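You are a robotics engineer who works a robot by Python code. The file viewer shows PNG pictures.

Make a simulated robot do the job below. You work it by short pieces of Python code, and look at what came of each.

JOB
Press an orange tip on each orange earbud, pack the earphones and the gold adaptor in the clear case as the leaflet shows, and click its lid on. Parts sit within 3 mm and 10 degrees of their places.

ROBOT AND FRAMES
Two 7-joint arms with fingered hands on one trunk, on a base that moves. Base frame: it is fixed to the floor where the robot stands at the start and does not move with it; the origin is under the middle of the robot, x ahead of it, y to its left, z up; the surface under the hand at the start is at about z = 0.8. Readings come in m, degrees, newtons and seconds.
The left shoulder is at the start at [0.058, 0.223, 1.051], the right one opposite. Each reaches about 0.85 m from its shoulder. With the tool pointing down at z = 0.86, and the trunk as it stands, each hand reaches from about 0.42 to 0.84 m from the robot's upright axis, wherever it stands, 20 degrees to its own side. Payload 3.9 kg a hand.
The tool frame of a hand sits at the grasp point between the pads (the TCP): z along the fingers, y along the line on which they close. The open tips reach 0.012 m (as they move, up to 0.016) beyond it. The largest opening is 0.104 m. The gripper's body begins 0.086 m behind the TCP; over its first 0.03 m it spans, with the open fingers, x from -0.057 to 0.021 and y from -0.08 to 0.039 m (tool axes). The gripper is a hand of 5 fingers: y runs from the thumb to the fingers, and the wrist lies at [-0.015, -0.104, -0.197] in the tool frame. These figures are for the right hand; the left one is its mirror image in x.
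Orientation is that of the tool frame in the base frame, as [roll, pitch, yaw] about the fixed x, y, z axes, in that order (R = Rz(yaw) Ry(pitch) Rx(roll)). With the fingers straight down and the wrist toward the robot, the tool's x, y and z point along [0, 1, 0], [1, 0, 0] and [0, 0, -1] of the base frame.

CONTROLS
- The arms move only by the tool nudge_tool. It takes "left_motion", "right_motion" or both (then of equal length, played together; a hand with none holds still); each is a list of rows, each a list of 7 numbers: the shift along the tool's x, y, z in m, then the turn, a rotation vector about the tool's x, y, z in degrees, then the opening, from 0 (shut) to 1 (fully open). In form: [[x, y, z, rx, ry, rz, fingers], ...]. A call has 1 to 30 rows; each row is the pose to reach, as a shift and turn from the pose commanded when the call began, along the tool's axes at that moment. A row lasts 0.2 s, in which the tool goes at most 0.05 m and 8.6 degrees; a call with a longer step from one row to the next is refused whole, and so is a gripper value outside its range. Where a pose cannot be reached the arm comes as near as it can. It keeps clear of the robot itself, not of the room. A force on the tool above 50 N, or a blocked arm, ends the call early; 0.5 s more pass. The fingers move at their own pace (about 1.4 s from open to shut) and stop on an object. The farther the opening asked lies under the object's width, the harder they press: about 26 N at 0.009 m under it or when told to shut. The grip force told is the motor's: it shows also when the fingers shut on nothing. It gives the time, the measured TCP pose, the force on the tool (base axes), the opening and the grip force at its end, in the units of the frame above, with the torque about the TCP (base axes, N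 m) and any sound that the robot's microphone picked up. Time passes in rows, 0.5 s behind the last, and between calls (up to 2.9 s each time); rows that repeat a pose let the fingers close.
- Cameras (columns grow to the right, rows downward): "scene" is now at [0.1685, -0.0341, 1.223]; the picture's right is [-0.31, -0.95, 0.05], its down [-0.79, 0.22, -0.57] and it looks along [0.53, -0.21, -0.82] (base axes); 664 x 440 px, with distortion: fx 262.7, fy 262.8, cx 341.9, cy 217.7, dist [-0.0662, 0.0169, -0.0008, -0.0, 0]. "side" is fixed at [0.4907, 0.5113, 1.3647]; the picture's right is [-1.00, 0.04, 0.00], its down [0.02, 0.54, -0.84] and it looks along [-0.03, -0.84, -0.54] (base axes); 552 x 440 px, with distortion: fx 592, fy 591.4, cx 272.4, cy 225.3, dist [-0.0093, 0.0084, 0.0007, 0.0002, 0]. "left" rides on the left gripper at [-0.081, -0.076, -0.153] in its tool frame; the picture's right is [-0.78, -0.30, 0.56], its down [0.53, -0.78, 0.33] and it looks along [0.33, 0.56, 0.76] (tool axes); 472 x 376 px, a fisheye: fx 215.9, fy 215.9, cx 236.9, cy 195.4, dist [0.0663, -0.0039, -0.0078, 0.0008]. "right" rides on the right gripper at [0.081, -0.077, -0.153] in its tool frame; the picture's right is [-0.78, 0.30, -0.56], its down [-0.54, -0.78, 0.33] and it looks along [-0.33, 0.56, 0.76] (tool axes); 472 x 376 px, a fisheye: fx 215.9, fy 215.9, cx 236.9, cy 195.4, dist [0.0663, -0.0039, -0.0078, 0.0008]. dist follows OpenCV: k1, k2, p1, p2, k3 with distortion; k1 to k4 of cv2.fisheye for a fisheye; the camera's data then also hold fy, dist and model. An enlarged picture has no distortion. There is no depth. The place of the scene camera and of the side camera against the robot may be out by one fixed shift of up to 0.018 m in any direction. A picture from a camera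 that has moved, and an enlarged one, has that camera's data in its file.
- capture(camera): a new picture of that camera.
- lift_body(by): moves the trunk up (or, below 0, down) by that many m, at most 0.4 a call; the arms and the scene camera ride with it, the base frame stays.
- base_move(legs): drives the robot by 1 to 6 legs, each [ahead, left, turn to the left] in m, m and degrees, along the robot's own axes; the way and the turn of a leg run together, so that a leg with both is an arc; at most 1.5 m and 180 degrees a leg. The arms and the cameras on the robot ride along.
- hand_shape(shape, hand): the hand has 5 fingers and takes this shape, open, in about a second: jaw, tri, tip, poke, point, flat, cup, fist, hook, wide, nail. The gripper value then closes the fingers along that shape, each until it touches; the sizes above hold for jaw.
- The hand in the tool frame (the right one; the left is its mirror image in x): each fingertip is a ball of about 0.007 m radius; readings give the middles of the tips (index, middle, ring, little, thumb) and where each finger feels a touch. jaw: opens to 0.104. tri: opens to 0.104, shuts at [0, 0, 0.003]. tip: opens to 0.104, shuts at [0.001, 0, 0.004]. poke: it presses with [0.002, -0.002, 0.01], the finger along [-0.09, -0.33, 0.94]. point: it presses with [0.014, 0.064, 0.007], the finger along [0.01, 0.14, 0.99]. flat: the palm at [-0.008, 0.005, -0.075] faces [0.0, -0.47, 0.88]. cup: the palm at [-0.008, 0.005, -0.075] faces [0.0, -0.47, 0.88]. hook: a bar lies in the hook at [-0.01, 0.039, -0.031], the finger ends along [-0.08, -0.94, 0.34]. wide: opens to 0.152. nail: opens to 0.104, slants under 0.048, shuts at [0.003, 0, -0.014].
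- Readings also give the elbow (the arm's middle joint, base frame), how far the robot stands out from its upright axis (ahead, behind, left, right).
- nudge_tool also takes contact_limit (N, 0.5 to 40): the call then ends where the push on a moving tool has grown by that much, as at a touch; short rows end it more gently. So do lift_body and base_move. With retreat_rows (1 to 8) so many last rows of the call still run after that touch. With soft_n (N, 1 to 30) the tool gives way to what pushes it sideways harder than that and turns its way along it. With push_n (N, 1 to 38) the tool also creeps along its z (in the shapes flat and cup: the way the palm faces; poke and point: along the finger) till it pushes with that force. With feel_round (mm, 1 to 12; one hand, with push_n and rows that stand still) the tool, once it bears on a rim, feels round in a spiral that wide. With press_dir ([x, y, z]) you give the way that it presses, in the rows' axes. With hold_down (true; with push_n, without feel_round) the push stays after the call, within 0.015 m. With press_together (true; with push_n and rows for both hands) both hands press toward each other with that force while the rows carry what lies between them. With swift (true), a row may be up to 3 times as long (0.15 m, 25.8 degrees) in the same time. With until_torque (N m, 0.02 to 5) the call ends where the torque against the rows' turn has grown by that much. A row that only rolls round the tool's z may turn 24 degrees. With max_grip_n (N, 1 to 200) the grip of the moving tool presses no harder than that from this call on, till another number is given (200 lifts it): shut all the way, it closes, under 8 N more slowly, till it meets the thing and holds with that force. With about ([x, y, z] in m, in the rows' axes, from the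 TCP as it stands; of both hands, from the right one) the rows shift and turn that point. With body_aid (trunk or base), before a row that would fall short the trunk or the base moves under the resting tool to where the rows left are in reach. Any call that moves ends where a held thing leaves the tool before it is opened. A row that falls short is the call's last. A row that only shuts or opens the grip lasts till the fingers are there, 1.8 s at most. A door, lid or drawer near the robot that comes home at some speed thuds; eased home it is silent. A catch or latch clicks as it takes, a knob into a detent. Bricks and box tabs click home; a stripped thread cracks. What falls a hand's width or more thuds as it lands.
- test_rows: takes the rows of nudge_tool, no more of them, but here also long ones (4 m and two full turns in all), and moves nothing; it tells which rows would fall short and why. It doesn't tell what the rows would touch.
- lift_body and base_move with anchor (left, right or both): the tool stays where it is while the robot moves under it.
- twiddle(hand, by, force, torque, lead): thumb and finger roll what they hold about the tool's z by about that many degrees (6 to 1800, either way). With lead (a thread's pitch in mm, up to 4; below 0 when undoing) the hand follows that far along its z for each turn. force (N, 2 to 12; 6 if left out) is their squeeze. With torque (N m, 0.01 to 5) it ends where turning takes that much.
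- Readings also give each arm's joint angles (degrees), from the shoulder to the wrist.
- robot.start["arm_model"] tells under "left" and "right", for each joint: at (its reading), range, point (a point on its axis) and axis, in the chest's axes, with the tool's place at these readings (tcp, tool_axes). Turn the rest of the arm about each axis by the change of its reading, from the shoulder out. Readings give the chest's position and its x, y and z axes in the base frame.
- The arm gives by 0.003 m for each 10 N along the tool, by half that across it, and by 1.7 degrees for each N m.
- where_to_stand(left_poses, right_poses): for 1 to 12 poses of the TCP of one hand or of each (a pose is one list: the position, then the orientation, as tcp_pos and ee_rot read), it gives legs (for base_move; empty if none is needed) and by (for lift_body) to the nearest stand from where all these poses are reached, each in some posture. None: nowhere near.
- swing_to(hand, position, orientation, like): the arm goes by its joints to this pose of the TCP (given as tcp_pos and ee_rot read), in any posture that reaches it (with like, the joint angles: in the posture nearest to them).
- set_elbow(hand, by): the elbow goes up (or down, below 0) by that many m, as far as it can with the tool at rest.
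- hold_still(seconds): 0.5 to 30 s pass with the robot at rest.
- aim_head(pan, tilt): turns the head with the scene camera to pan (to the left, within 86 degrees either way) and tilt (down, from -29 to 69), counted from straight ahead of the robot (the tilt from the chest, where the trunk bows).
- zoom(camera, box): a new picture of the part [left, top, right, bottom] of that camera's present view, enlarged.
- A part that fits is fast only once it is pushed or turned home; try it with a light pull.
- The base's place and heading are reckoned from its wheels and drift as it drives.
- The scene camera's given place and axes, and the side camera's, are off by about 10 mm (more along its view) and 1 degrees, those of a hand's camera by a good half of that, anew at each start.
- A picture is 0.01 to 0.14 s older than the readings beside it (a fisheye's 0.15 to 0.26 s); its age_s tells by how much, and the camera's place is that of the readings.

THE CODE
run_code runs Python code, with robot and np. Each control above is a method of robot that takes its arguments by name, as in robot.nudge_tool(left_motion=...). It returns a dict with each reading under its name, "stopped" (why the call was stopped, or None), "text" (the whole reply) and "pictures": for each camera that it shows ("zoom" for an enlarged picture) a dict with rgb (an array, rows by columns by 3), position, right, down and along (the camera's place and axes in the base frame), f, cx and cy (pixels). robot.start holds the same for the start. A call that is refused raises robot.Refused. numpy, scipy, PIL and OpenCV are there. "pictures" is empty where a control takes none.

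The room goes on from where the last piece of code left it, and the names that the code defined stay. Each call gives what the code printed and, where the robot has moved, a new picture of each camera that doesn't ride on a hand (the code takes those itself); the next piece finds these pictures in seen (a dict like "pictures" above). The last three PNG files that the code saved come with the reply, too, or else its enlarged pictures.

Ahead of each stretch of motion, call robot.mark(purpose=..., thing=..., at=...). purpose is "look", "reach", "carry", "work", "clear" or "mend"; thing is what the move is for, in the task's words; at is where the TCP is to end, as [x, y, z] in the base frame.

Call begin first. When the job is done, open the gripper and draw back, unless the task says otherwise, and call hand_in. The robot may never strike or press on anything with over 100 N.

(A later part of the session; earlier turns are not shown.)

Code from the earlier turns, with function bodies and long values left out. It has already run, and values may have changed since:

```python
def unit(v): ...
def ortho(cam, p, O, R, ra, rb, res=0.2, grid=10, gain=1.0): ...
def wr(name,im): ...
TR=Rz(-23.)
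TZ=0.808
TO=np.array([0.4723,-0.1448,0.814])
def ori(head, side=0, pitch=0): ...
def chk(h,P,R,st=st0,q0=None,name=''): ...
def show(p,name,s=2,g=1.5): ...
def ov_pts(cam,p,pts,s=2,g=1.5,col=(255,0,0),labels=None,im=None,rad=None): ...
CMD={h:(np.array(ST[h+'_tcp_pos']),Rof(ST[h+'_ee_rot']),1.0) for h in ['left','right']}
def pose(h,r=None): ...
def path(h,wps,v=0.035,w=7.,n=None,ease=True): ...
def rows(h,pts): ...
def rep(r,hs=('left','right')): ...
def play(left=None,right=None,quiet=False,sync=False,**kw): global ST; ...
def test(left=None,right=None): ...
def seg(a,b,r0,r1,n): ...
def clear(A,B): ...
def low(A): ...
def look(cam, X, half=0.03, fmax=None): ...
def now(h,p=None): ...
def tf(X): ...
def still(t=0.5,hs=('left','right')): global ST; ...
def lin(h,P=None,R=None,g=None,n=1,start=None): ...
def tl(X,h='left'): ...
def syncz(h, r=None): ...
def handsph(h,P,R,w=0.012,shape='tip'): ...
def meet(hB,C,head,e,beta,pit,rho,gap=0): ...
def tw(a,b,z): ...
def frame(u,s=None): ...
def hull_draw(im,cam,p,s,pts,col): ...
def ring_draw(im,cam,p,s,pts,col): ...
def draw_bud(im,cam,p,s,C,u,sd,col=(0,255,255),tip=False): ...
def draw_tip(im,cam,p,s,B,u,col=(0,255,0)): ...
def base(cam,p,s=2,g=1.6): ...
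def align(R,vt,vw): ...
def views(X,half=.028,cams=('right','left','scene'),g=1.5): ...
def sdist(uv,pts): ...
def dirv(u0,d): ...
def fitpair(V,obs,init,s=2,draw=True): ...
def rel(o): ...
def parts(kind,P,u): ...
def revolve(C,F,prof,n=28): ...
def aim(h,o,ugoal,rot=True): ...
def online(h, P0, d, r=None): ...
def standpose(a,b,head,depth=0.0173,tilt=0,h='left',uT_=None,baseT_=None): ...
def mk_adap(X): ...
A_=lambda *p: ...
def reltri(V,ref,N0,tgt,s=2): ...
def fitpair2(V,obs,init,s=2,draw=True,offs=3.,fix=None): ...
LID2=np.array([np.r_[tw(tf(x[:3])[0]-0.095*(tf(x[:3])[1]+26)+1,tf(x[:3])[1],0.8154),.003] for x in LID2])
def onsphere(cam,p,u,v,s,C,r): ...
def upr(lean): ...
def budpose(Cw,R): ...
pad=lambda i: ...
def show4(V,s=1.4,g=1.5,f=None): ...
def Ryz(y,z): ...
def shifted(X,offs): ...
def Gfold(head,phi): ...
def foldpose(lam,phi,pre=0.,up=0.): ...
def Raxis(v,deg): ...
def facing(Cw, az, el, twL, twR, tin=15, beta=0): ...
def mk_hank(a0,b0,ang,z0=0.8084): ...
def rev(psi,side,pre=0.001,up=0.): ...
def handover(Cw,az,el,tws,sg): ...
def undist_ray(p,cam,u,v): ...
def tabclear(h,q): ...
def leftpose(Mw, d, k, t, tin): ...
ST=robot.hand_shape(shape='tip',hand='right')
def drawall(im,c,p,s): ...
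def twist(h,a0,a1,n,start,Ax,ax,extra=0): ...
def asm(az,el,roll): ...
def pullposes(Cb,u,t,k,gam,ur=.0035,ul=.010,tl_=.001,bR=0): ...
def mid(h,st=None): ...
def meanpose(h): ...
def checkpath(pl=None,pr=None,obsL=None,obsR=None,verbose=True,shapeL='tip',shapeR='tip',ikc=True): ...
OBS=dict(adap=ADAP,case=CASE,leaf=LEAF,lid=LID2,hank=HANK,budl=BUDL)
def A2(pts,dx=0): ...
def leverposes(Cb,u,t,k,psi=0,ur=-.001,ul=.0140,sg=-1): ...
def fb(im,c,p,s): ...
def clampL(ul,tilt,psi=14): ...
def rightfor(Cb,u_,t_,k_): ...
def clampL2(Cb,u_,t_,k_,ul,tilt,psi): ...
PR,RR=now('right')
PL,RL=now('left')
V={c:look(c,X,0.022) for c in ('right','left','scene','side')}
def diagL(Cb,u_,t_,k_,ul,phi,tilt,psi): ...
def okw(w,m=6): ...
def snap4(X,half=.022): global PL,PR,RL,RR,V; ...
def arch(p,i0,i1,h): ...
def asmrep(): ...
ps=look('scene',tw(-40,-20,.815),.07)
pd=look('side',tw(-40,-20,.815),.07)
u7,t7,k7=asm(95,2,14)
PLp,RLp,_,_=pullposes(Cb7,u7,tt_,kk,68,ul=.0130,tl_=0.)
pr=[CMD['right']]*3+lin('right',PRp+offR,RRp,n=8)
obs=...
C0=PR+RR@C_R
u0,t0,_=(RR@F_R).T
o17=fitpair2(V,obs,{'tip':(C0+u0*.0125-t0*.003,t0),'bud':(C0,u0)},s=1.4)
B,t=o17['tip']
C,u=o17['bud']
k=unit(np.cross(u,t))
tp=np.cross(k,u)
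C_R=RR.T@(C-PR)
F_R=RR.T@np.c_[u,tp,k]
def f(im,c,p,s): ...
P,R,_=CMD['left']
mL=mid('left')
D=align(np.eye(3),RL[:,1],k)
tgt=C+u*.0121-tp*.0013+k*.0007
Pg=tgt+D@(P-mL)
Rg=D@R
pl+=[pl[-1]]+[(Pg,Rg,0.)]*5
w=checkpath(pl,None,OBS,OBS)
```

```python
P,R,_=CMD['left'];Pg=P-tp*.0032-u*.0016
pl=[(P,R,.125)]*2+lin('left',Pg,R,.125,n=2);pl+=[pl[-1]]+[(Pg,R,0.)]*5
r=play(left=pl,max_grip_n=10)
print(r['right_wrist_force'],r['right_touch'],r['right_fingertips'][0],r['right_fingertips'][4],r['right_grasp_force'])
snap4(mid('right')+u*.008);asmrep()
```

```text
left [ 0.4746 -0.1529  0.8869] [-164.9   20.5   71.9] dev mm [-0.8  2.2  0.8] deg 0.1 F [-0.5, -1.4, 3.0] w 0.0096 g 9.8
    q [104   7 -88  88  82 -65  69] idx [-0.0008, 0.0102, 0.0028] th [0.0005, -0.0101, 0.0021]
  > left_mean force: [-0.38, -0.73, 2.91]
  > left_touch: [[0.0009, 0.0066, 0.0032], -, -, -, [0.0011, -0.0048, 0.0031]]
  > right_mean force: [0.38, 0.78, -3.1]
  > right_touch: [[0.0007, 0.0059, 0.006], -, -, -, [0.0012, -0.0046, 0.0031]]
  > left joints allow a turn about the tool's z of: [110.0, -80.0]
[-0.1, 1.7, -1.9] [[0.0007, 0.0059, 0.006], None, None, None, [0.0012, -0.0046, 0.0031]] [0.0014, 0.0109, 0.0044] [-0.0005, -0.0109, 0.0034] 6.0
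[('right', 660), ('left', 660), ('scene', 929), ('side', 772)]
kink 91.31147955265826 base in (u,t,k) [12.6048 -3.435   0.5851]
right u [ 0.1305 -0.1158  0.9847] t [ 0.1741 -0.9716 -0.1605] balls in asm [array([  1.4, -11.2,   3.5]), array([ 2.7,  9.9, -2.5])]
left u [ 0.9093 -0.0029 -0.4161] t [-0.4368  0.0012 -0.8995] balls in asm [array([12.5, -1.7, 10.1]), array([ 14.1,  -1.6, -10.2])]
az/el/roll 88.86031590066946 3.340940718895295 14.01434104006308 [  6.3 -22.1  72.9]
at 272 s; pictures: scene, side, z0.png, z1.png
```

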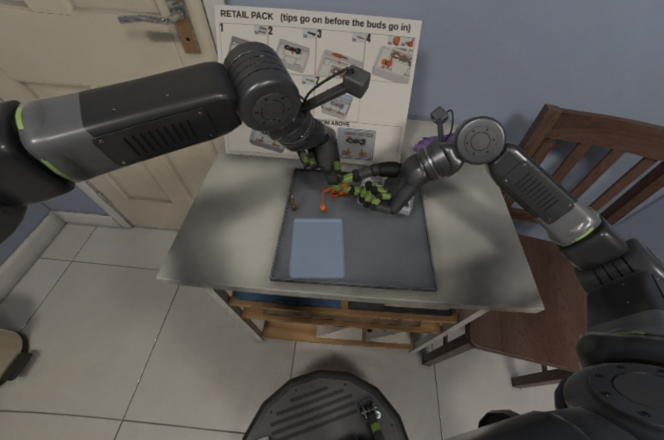

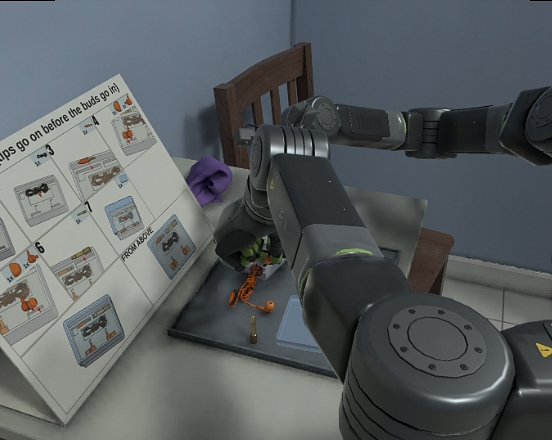

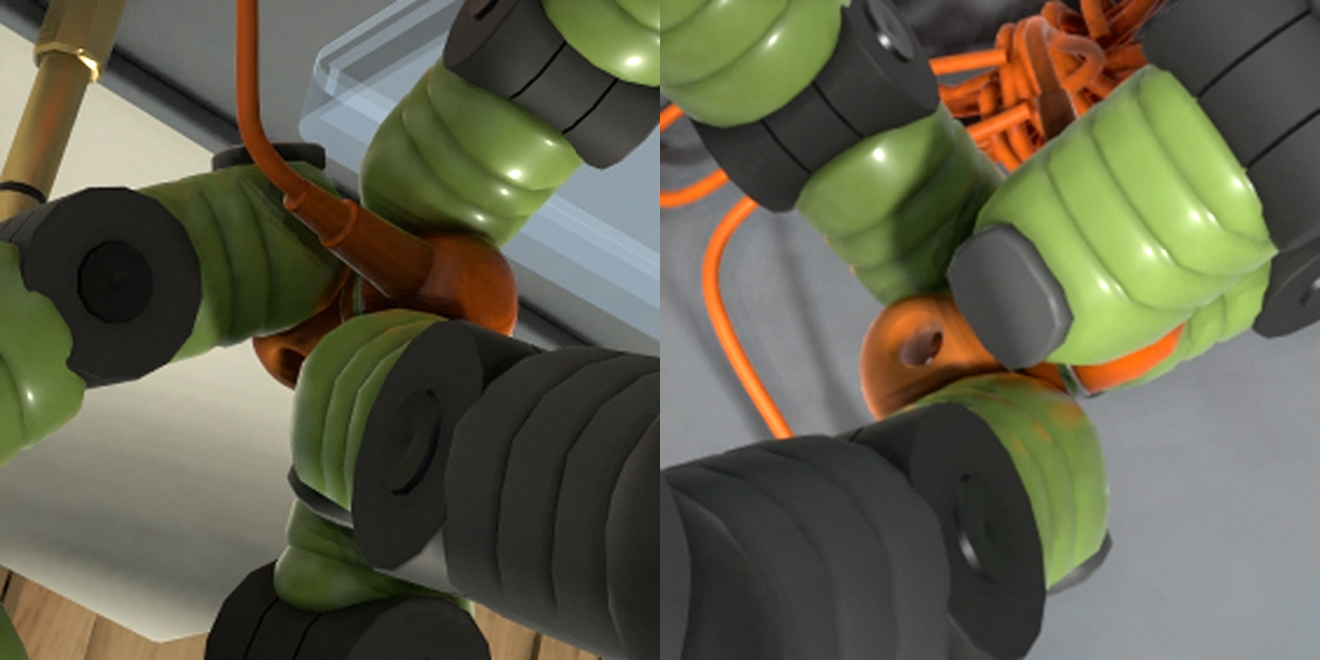

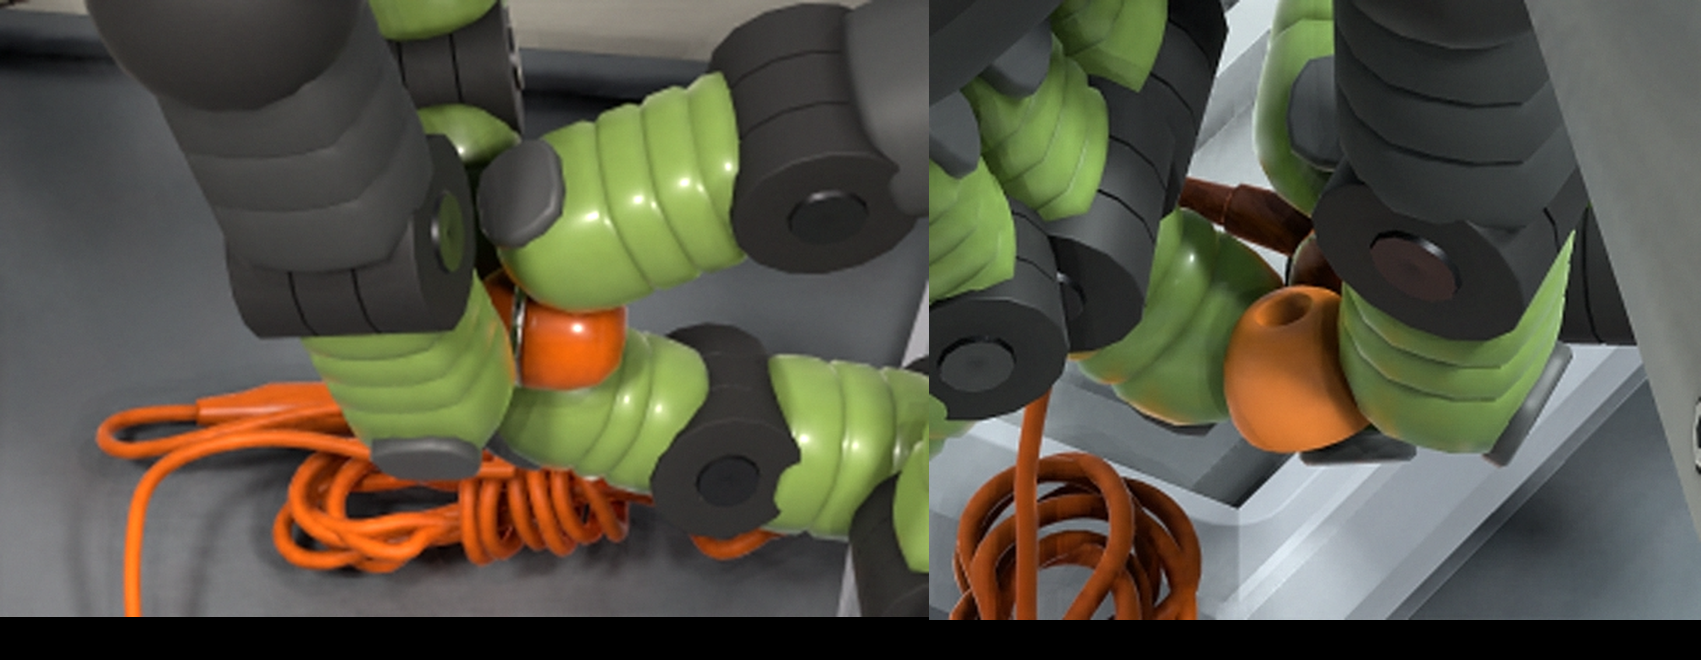

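```python
SL=CMD['left'];SR=CMD['right'];Ct=mid('left')
sg=1 if (np.cross(k,tp)@u)>0 else -1   # rotation that takes the top toward +u
pl=[SL]*4
for i in range(1,6):
    D=Raxis(k,sg*4.4*i);pl.append((Ct+D@(SL[0]-Ct)+u*.0008*i,D@SL[1],0.))
pr=[SR]*len(pl)
w=checkpath(pl,pr,OBS,OBS)
if okw(w):
    r=play(left=pl+[pl[-1]]*2,right=pr+[SR]*2,max_grip_n=20)
    print(r['left_wrist_torque'],r['right_wrist_torque'])
    snap4(mid('right')+u*.008)
```

```text
9 rows {'l-adap': (30.3, 8), 'l-case': (59.3, 0), 'l-leaf': (119.3, 8), 'l-lid': (64.3, 0), 'l-hank': (53.2, 0), 'l-budl': (50.3, 6), 'l-low': (61.9, 8), 'l-ikerr': (-0.0, 8), 'l-margin': (29.4, 3), 'l-tab': (150.0, 8), 'r-adap': (89.7, 0), 'r-case': (14.4, 0), 'r-leaf': (85.3, 0), 'r-lid': (45.5, 0), 'r-hank': (43.2, 0), 'r-budl': (50.6, 0), 'r-low': (38.4, 0), 'r-ikerr': (-0.0, 8), 'r-margin': (28.8, 8), 'r-tab': (109.0, 0), 'hands': (2.6, 0)} {'left': [89, 15, -77, 92, 80, -56, 71], 'right': [78, 74, -74, 115, 119, -49, 134]}
left [ 0.4739 -0.1528  0.8876] [-161.    41.6   79.2] dev mm [-3.1 -1.4  1.4] deg 0.1 F [-1.8, -3.8, 2.6] w 0.0088 g 19.7
    q [ 94  16 -83  93  83 -51  73] idx [-0.0032, 0.0084, 0.0031] th [-0.0023, -0.0077, 0.0026]
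right [ 0.468  -0.1686  0.8864] [-92.7   3.2 -16.5] dev mm [0.2 2.4 1.2] deg 0.4 F [2.5, 3.8, -3.0] w 0.0032 g 20.1
    q [ 40  60 -24 116 102 -69 144] idx [0.0014, 0.0109, 0.0044] th [0.0001, -0.0102, 0.0038]
  > left_mean force: [-2.18, -4.1, 3.02]
  > left_touch: [[-0.0008, 0.005, 0.0022], -, -, -, [0.0, -0.004, 0.0025]]
  > right_mean force: [1.79, 4.06, -3.63]
  > right_touch: [[0.0015, 0.0062, 0.005], -, -, -, [0.0008, -0.005, 0.003]]
  > left joints allow a turn about the tool's z of: [120.0, -110.0]
  > right joints allow a turn about the tool's z of: [80.0, -360.0]
[-0.02, 0.07, 0.02] [-0.05, 0.01, -0.02]
[('right', 660), ('left', 660), ('scene', 929), ('side', 772)]
at 274 s; pictures: scene, side, z0.png, z1.png
```

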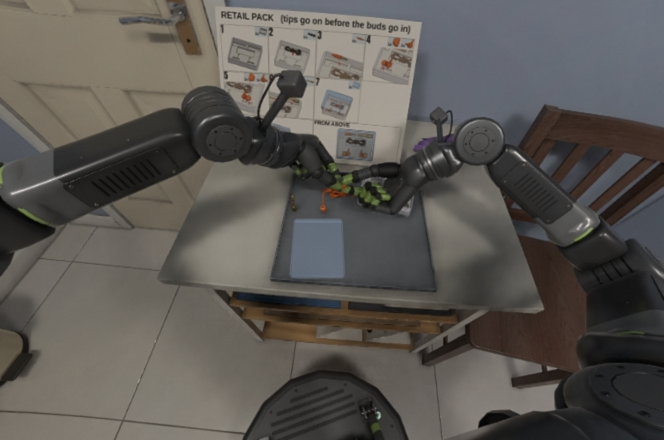

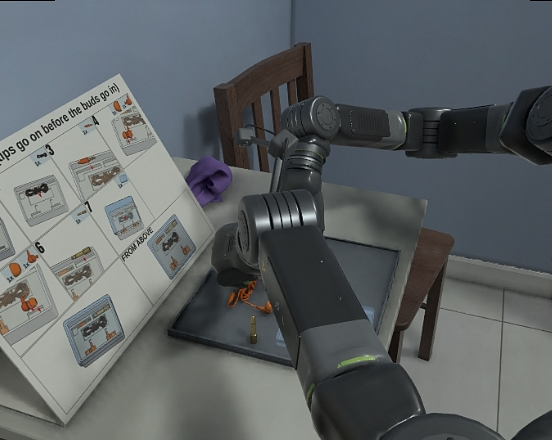

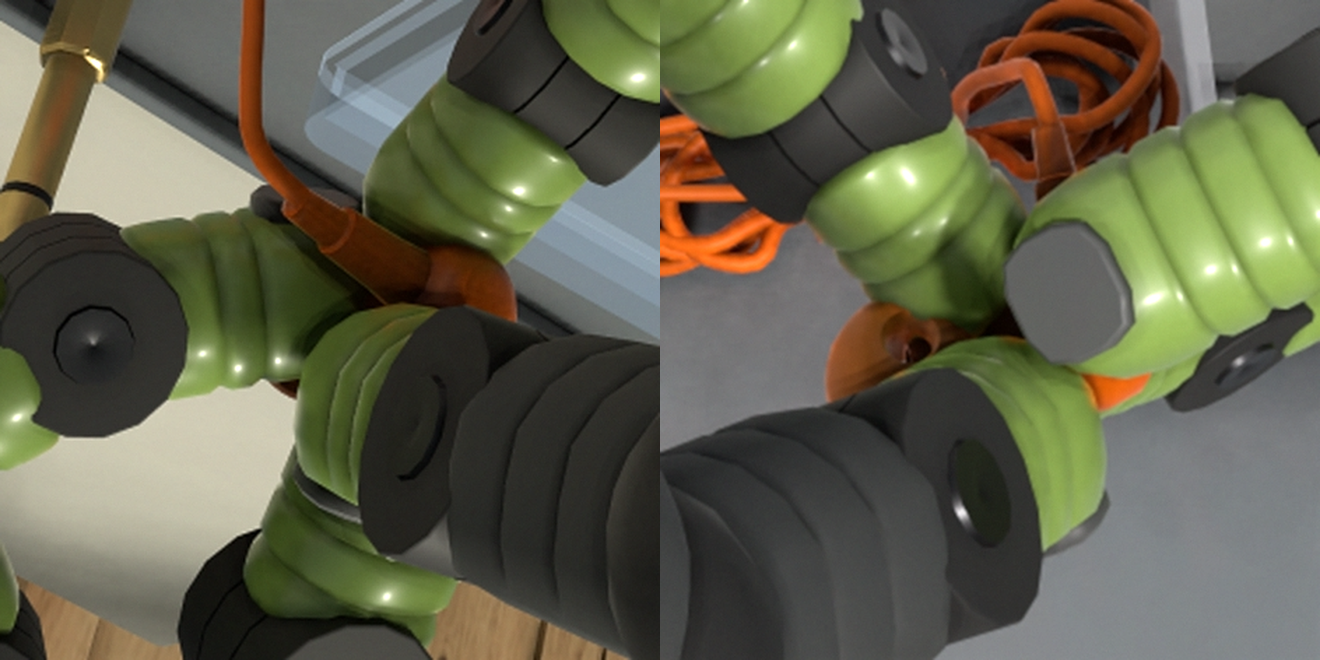

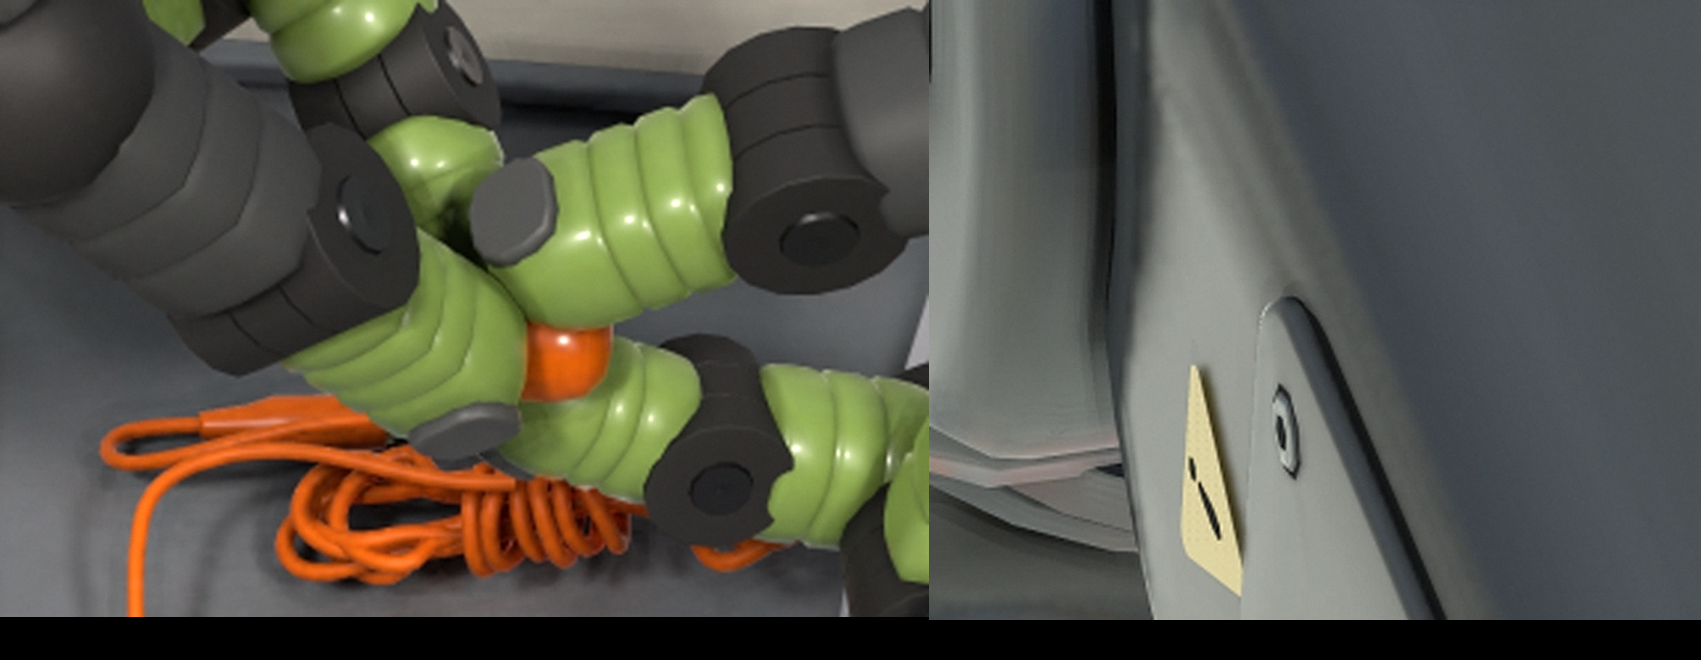

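```python
ZL=TZ+0.010
o_=np.array([TO[0],TO[1],ZL])
im1=ortho('scene',ps,o_,TR,(-80,0),(-70,10),res=.12,gain=1.3);im2=ortho('side',pd,o_,TR,(-80,0),(-70,10),res=.12,gain=1.3)
wr('z0.png',np.hstack([im1,im2]));print(TZ,tf(LID2[:,:3].mean(0)))
```

```text
0.808 [-87.6  11.5   1.4]
at 274 s; pictures: z0.png
```

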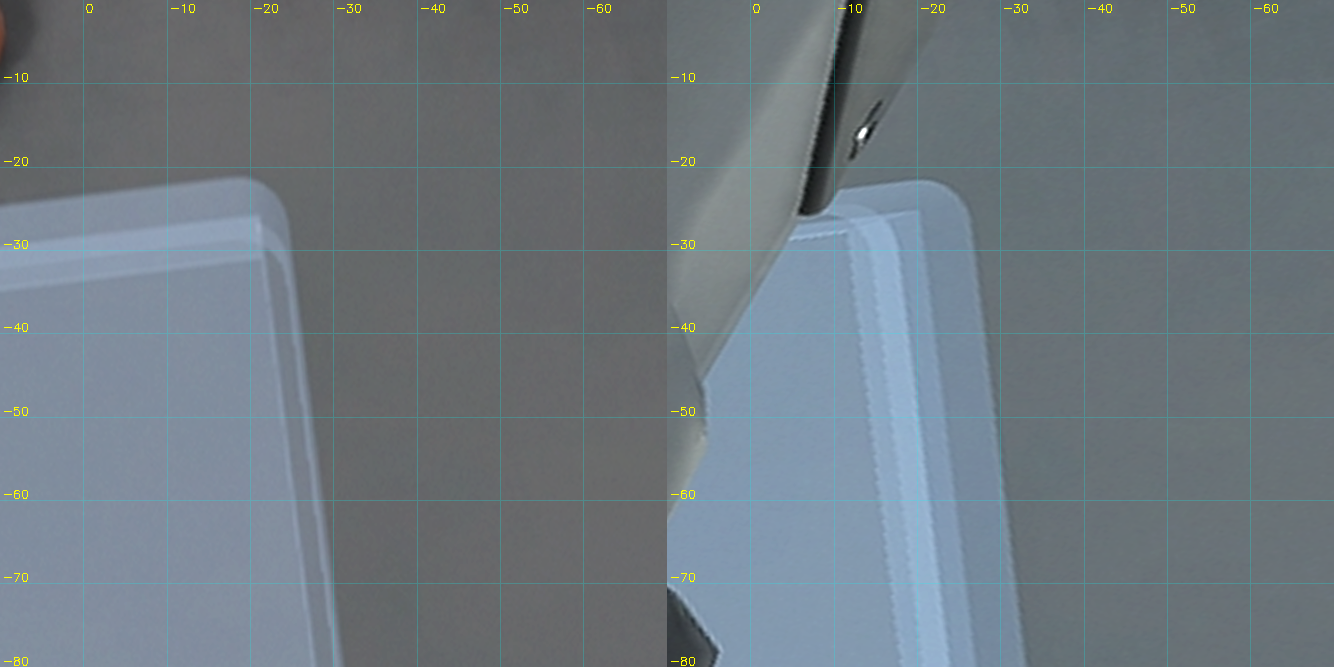

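```python
def pokesph(h,P,R):
    fd=np.array([-.09,-.33,.94]);tip_=np.array([.002,-.002,.010])
    S_=seg(tuple(tip_-fd*.0075),tuple(tip_-fd*.022),.0075,.008,4)+seg(tuple(tip_-fd*.022),(.006,.026,-.04),.008,.009,5)+seg((.006,.026,-.04),(.01,.03,-.085),.009,.012,6)
    S_+=seg((.005,-.02,-.03),(0,-.04,-.055),.01,.012,4)+seg((0,-.04,-.055),(0,-.04,-.105),.013,.022,5)
    for x,z in ((-.011,-.027),(-.027,-.031),(-.042,-.037)):
        S_+=seg((x,.028,-.085),(x,.025,z),.01,.0085,5)+seg((x,.025,z),(x,.003,z),.008,.008,3)+seg((x,.003,z),(x+.002,-.007,z-.018),.007,.007,2)
    for x in (.002,-.018,-.038): S_+=seg((x,.02,-.1),(x*.5-.008,-.06,-.14),.02,.028,4)
    S_+=seg((-.015,-.07,-.155),(-.015,-.104,-.197),.04,.05,3)+[np.array([.085,-.082,-.162,.026]),np.array([.05,-.09,-.17,.02])]
    S_=np.array(S_)
    if h=='left': S_[:,0]*=-1
    return np.c_[P+S_[:,:3]@R.T,S_[:,3]]
_hs=handsph
def handsph(h,P,R,w=.012,shape='tip'): return pokesph(h,P,R) if shape=='poke' else _hs(h,P,R,w,shape)
ZLID=0.8175
uE,tE,kE=asm(97,0,0);E=tw(-41,-27,ZLID)
CbE=E-uE*.0095+tE*.0034
PLc,RLc,_,_=pullposes(CbE,uE,tE,kE,72,ul=.0135,tl_=.008)
A=handsph('left',PLc,RLc,.003);print('left',low(A),[clear(A,OBS[o])[0] for o in OBS]);ql=chk('left',PLc,RLc,ST);print(tabclear('left',ql))
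for az in (50,65,80,95):
  for pitch in (19,30):
    Rp=ori(-23+az,0,pitch);Pp=CbE-uE*.002+tE*.0057-Rp@np.array([.002,-.002,.010])
    Bq=handsph('right',Pp,Rp,0,'poke');print(az,pitch,'hands',clear(A,Bq),'low',low(Bq),[clear(Bq,OBS[o])[0] for o in OBS]);qr=chk('right',Pp,Rp,ST);print('   tab',tabclear('right',qr))
```

```text
left 13.0 [np.float64(31.9), np.float64(58.6), np.float64(155.2), np.float64(2.7), np.float64(46.1), np.float64(16.7)]
          left   [ 95   9 -91 109  47 -72  97] err 0.0mm 0.0deg margin 32 elbow [0.38 0.25 1.02]
163
50 19 hands (np.float64(2.7), 15, 0) low 18.6 [np.float64(99.8), np.float64(47.5), np.float64(149.0), np.float64(9.5), np.float64(57.8), np.float64(52.7)]
          right  [ 49  70 -51 144  33 -56  51] err 0.3mm 0.1deg margin 0 elbow [ 0.15 -0.53  0.96]
   tab 108
50 30 hands (np.float64(3.1), 15, 0) low 18.4 [np.float64(108.1), np.float64(49.5), np.float64(155.3), np.float64(9.9), np.float64(58.9), np.float64(54.1)]
          right  [  90   78 -106  144   -2  -40   83] err 6.5mm 1.4deg margin 0 elbow [ 0.14 -0.54  1.03]
   tab 104
65 19 hands (np.float64(2.8), 15, 0) low 18.6 [np.float64(97.8), np.float64(44.0), np.float64(145.1), np.float64(9.5), np.float64(57.0), np.float64(52.9)]
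          right  [ 44  73 -43 138  55 -42  24] err 0.0mm 0.0deg margin 6 elbow [ 0.13 -0.53  0.97]
   tab 115
65 30 hands (np.float64(3.5), 15, 0) low 18.4 [np.float64(106.3), np.float64(43.3), np.float64(149.8), np.float64(10.0), np.float64(58.7), np.float64(54.3)]
          right  [ 36  80 -46 138  35 -22  38] err 0.0mm 0.0deg margin 6 elbow [ 0.1  -0.54  0.99]
   tab 107
80 19 hands (np.float64(2.9), 15, 0) low 18.6 [np.float64(94.0), np.float64(41.7), np.float64(144.3), np.float64(9.6), np.float64(56.0), np.float64(51.6)]
          right  [ 36  67 -29 129  83 -47 -12] err 0.0mm 0.0deg margin 15 elbow [ 0.13 -0.52  0.93]
   tab 90
80 30 hands (np.float64(3.9), 15, 0) low 18.4 [np.float64(102.8), np.float64(39.4), np.float64(145.7), np.float64(10.1), np.float64(58.5), np.float64(54.3)]
          right  [ 16  65 -14 129  91 -37 -27] err 0.0mm 0.0deg margin 15 elbow [ 0.09 -0.52  0.91]
   tab 68
95 19 hands (np.float64(-2.8), 10, 38) low 18.6 [np.float64(89.5), np.float64(41.1), np.float64(142.1), np.float64(9.7), np.float64(52.3), np.float64(49.2)]
          right  [  9  19 -37 144 164  73 172] err 86.8mm 51.1deg margin 0 elbow [ 0.07 -0.32  0.73]
   tab 44
95 30 hands (np.float64(4.2), 15, 0) low 18.4 [np.float64(98.8), np.float64(37.5), np.float64(140.6), np.float64(10.1), np.float64(52.9), np.float64(54.3)]
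          right  [ -7  27 -29 144 164  41 172] err 86.9mm 52.4deg margin 0 elbow [-0.01 -0.36  0.76]
   tab 47
at 274 s; pictures: none, as the robot has not moved
```

```python
SL=CMD['left'];SR=CMD['right'];Ct=mid('left')
pl=[]
for i in range(1,5):
    D=Raxis(k,-sg*6*i);pl.append((Ct+D@(SL[0]-Ct)+(-u*.0055+tp*.003)*i/4,D@SL[1],0.))
pl+=[pl[-1]]
r=play(left=pl,right=[SR]*5,max_grip_n=9)
snap4(mid('right')+u*.008)
```

```text
left [ 0.4764 -0.156   0.8914] [-164.9   18.7   71.7] dev mm [0.5 1.  0.3] deg 0.4 F [-1.0, 0.1, -0.1] w 0.0098 g 4.1
    q [105   6 -88  86  83 -66  68] idx [-0.0014, 0.0087, 0.0031] th [0.0002, -0.0105, 0.0023]
right [ 0.4695 -0.1698  0.8866] [-92.7   3.3 -16.6] dev mm [1.7 1.2 1.4] deg 0.4 F [1.9, 0.2, -0.4] w 0.0037 g 8.8
    q [ 40  60 -24 115 102 -69 143] idx [0.0011, 0.0093, 0.0038] th [0.0016, -0.011, 0.003]
  > left_touch: [[0.0013, 0.0052, 0.0028], -, -, -, [-0.0007, -0.0062, 0.0019]]
  > right_touch: [[0.0014, 0.0051, 0.0044], -, -, -, [0.0006, -0.007, 0.0038]]
  > left joints allow a turn about the tool's z of: [110.0, -80.0]
  > right joints allow a turn about the tool's z of: [80.0, -360.0]
[('right', 660), ('left', 660), ('scene', 929), ('side', 772)]
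at 276 s; pictures: scene, side, z0.png, z1.png
```

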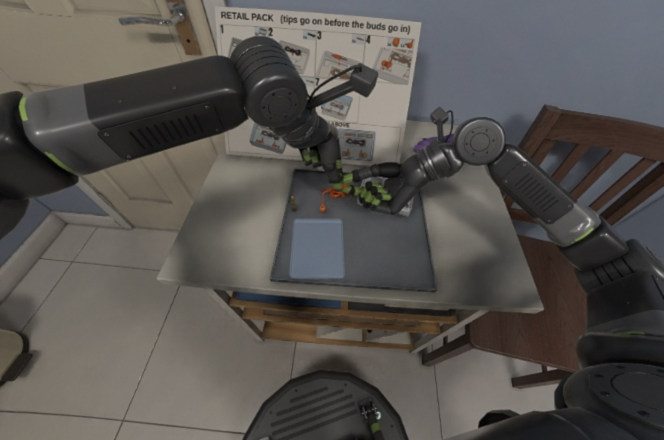

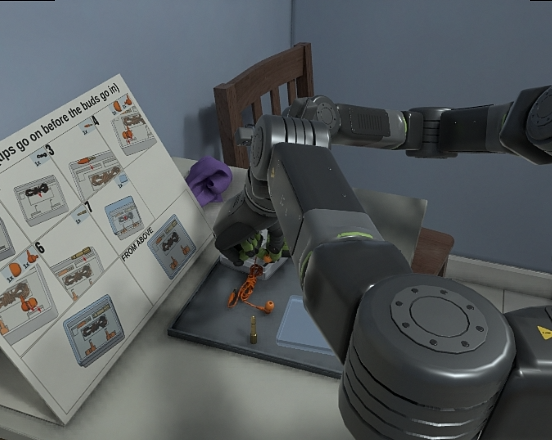

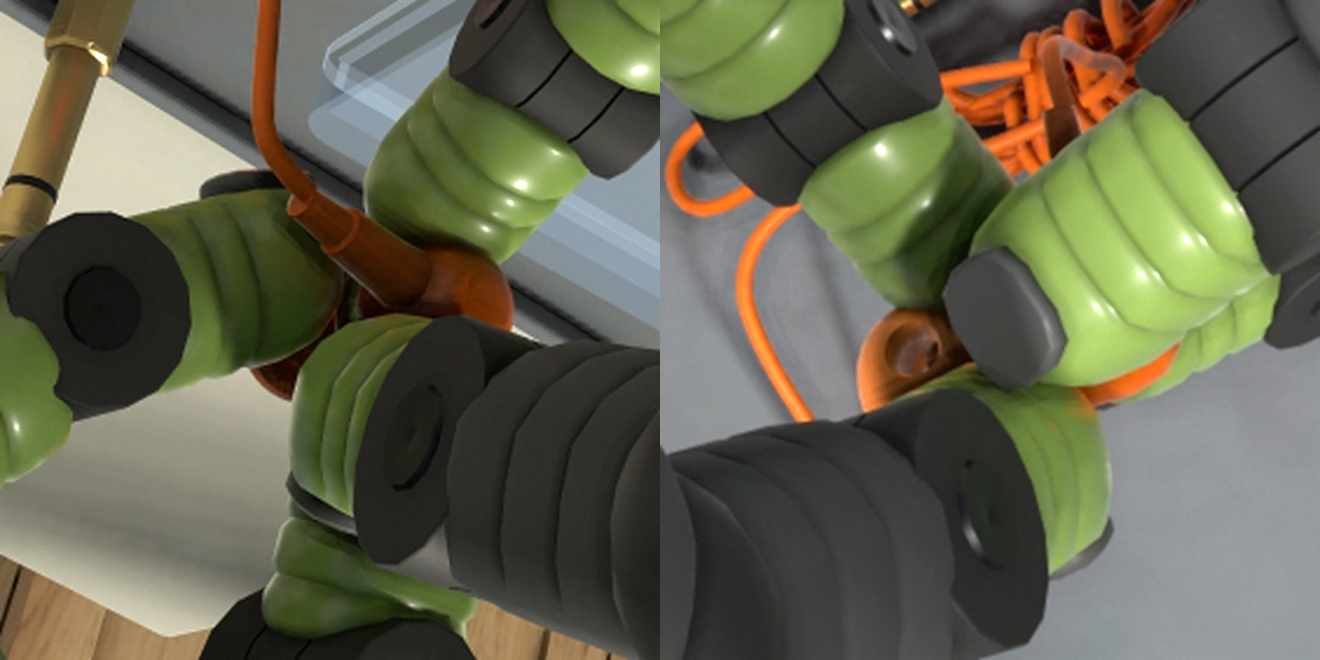

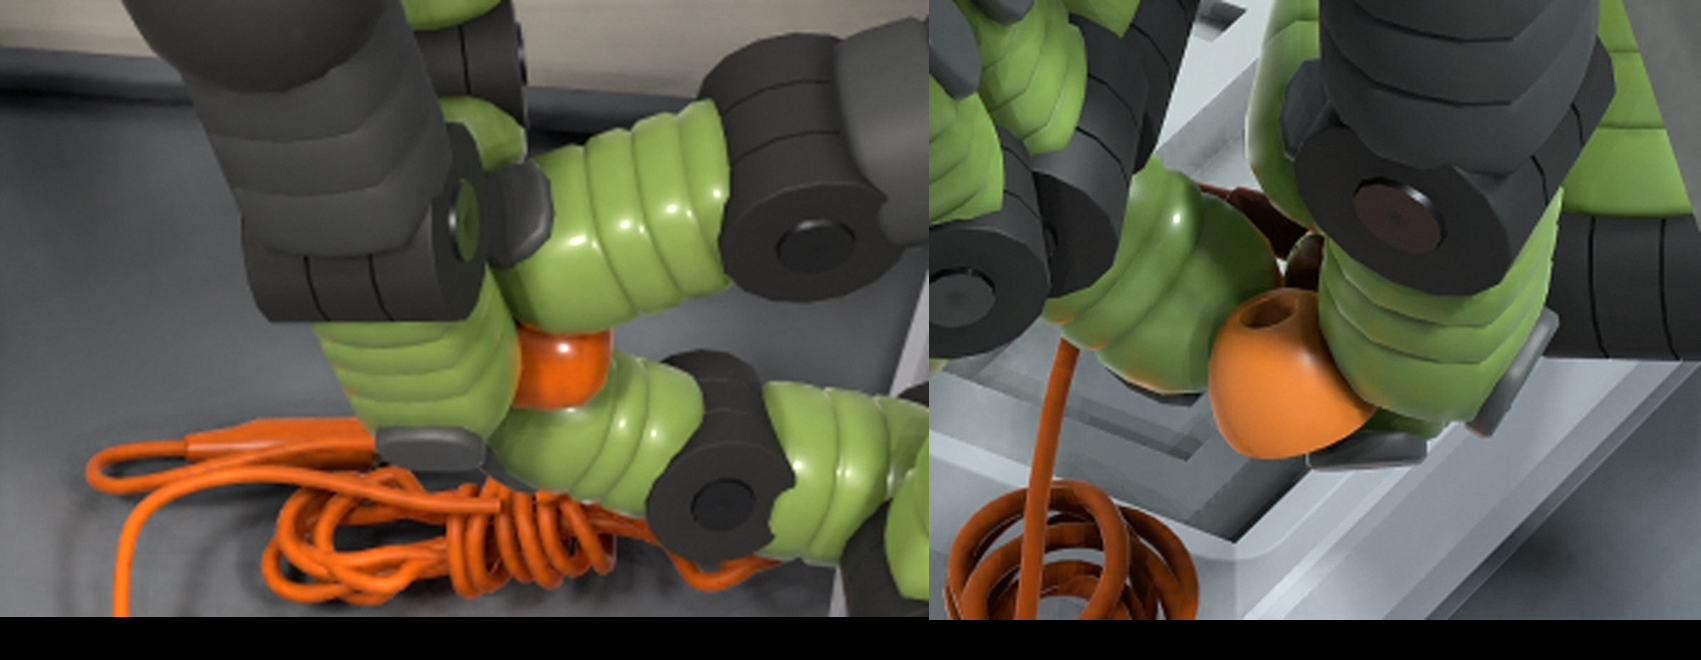

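```python
P,R,_=CMD['left'];Pg=P-tp*.0037+u*.0005
pl=[(P,R,.125)]*2+lin('left',Pg,R,.125,n=2);pl+=[pl[-1]]+[(Pg,R,0.)]*6
r=play(left=pl,max_grip_n=8)
print(r['right_wrist_force'],r['right_touch'],r['right_fingertips'][0],r['right_fingertips'][4],r['right_grasp_force'])
snap4(mid('right')+u*.008)
```

```text
left [ 0.4753 -0.1566  0.8885] [-165.    18.7   71.6] dev mm [-0.1 -0.6  0.9] deg 0.4 F [-3.2, -1.0, 1.1] w 0.0095 g 7.9
    q [105   6 -89  87  82 -66  69] idx [-0.0014, 0.0087, 0.0031] th [0.0002, -0.0105, 0.0023]
  > left_mean force: [-1.47, 0.08, 1.79]
  > left_touch: [[0.0008, 0.0055, 0.003], -, -, -, [0.0005, -0.0048, 0.0032]]
  > right_mean force: [1.62, 0.14, -1.98]
  > right_touch: [[0.001, 0.0063, 0.0046], -, -, -, [0.0016, -0.0048, 0.0028]]
  > left joints allow a turn about the tool's z of: [110.0, -80.0]
[2.6, 0.5, -2.4] [[0.001, 0.0063, 0.0046], None, None, None, [0.0016, -0.0048, 0.0028]] [0.0012, 0.0101, 0.005] [0.0016, -0.011, 0.003] 8.7
[('right', 660), ('left', 660), ('scene', 929), ('side', 772)]
at 279 s; pictures: scene, side, z0.png, z1.png
```

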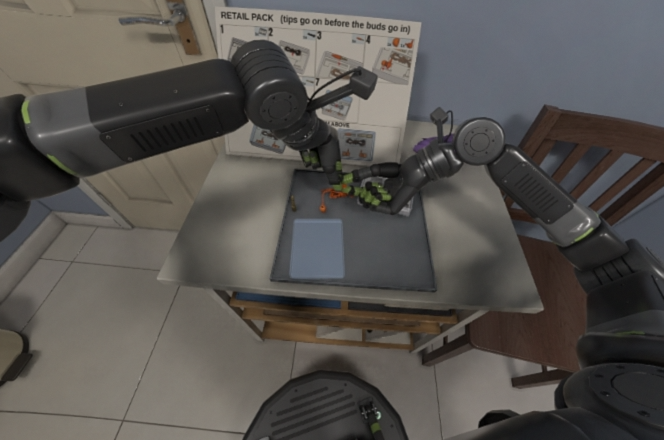

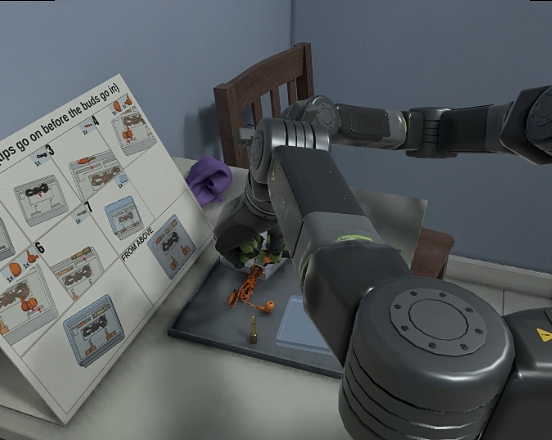

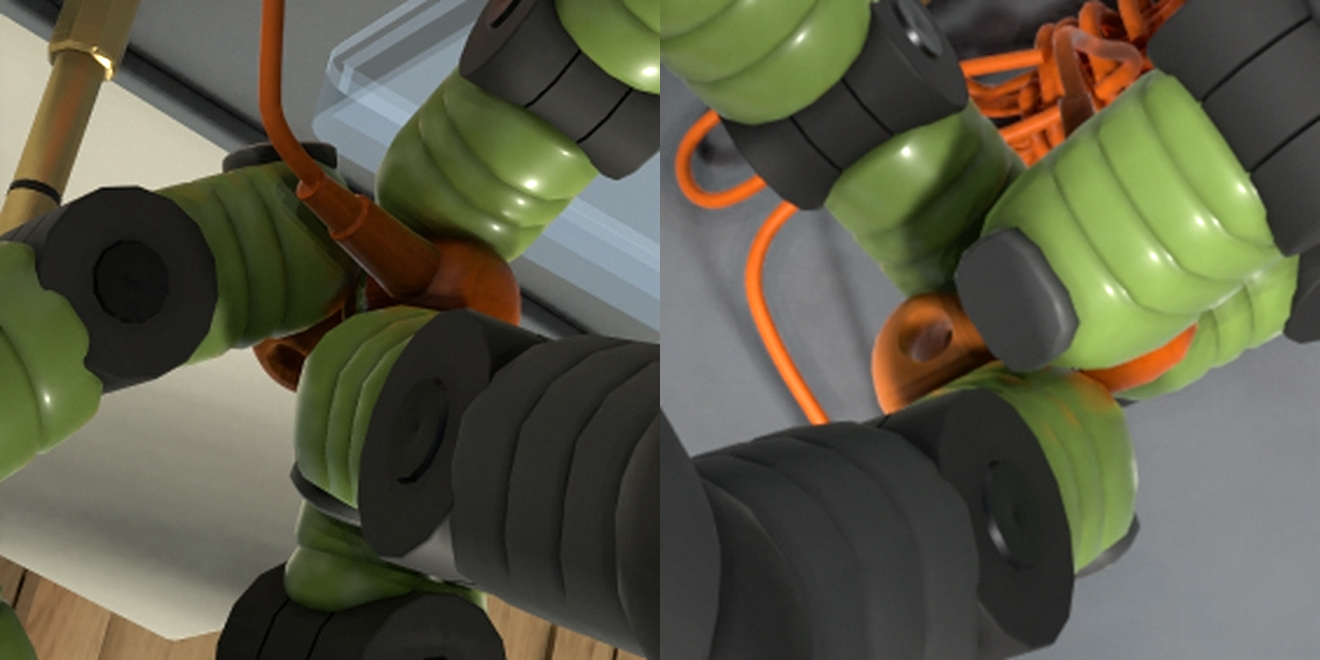

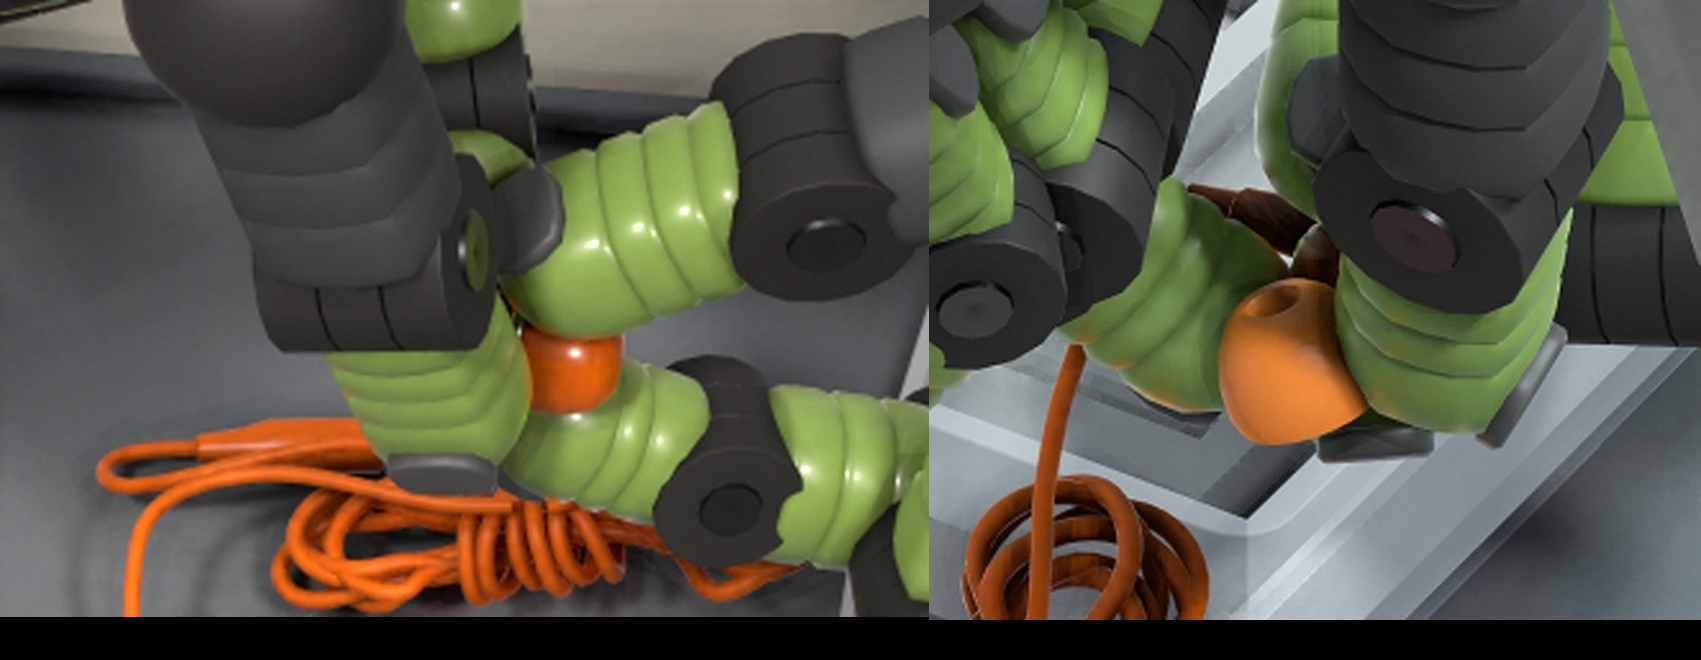

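```python
P,R,_=CMD['right']
r=play(right=[(P,R,.10)]*4)
print(r['left_grasp_force'],r['left_grip_width'],r['left_touch'],r['left_fingertips'][0],r['left_fingertips'][4])
snap4(mid('right')+u*.008)
```

```text
right [ 0.4692 -0.1699  0.8865] [-92.7   3.3 -16.5] dev mm [1.4 1.1 1.3] deg 0.4 F [0.5, 0.5, 0.0] w 0.0098 g 0.0
    q [ 40  61 -24 116 102 -69 143] idx [0.0, 0.0126, 0.004] th [0.0013, -0.0129, 0.0027]
  > left_mean force: [-0.8, -0.53, 0.48]
  > left_touch: [[0.0003, 0.0058, 0.0025], -, -, -, [-0.0001, -0.0041, 0.0035]]
  > right_mean force: [0.57, -0.01, -0.66]
  > right joints allow a turn about the tool's z of: [80.0, -360.0]
3.5 0.0108 [[0.0003, 0.0058, 0.0025], None, None, None, [-0.0001, -0.0041, 0.0035]] [-0.0009, 0.0108, 0.0031] [-0.0006, -0.0098, 0.0021]
[('right', 660), ('left', 660), ('scene', 929), ('side', 772)]
at 280 s; pictures: scene, side, z0.png, z1.png
```

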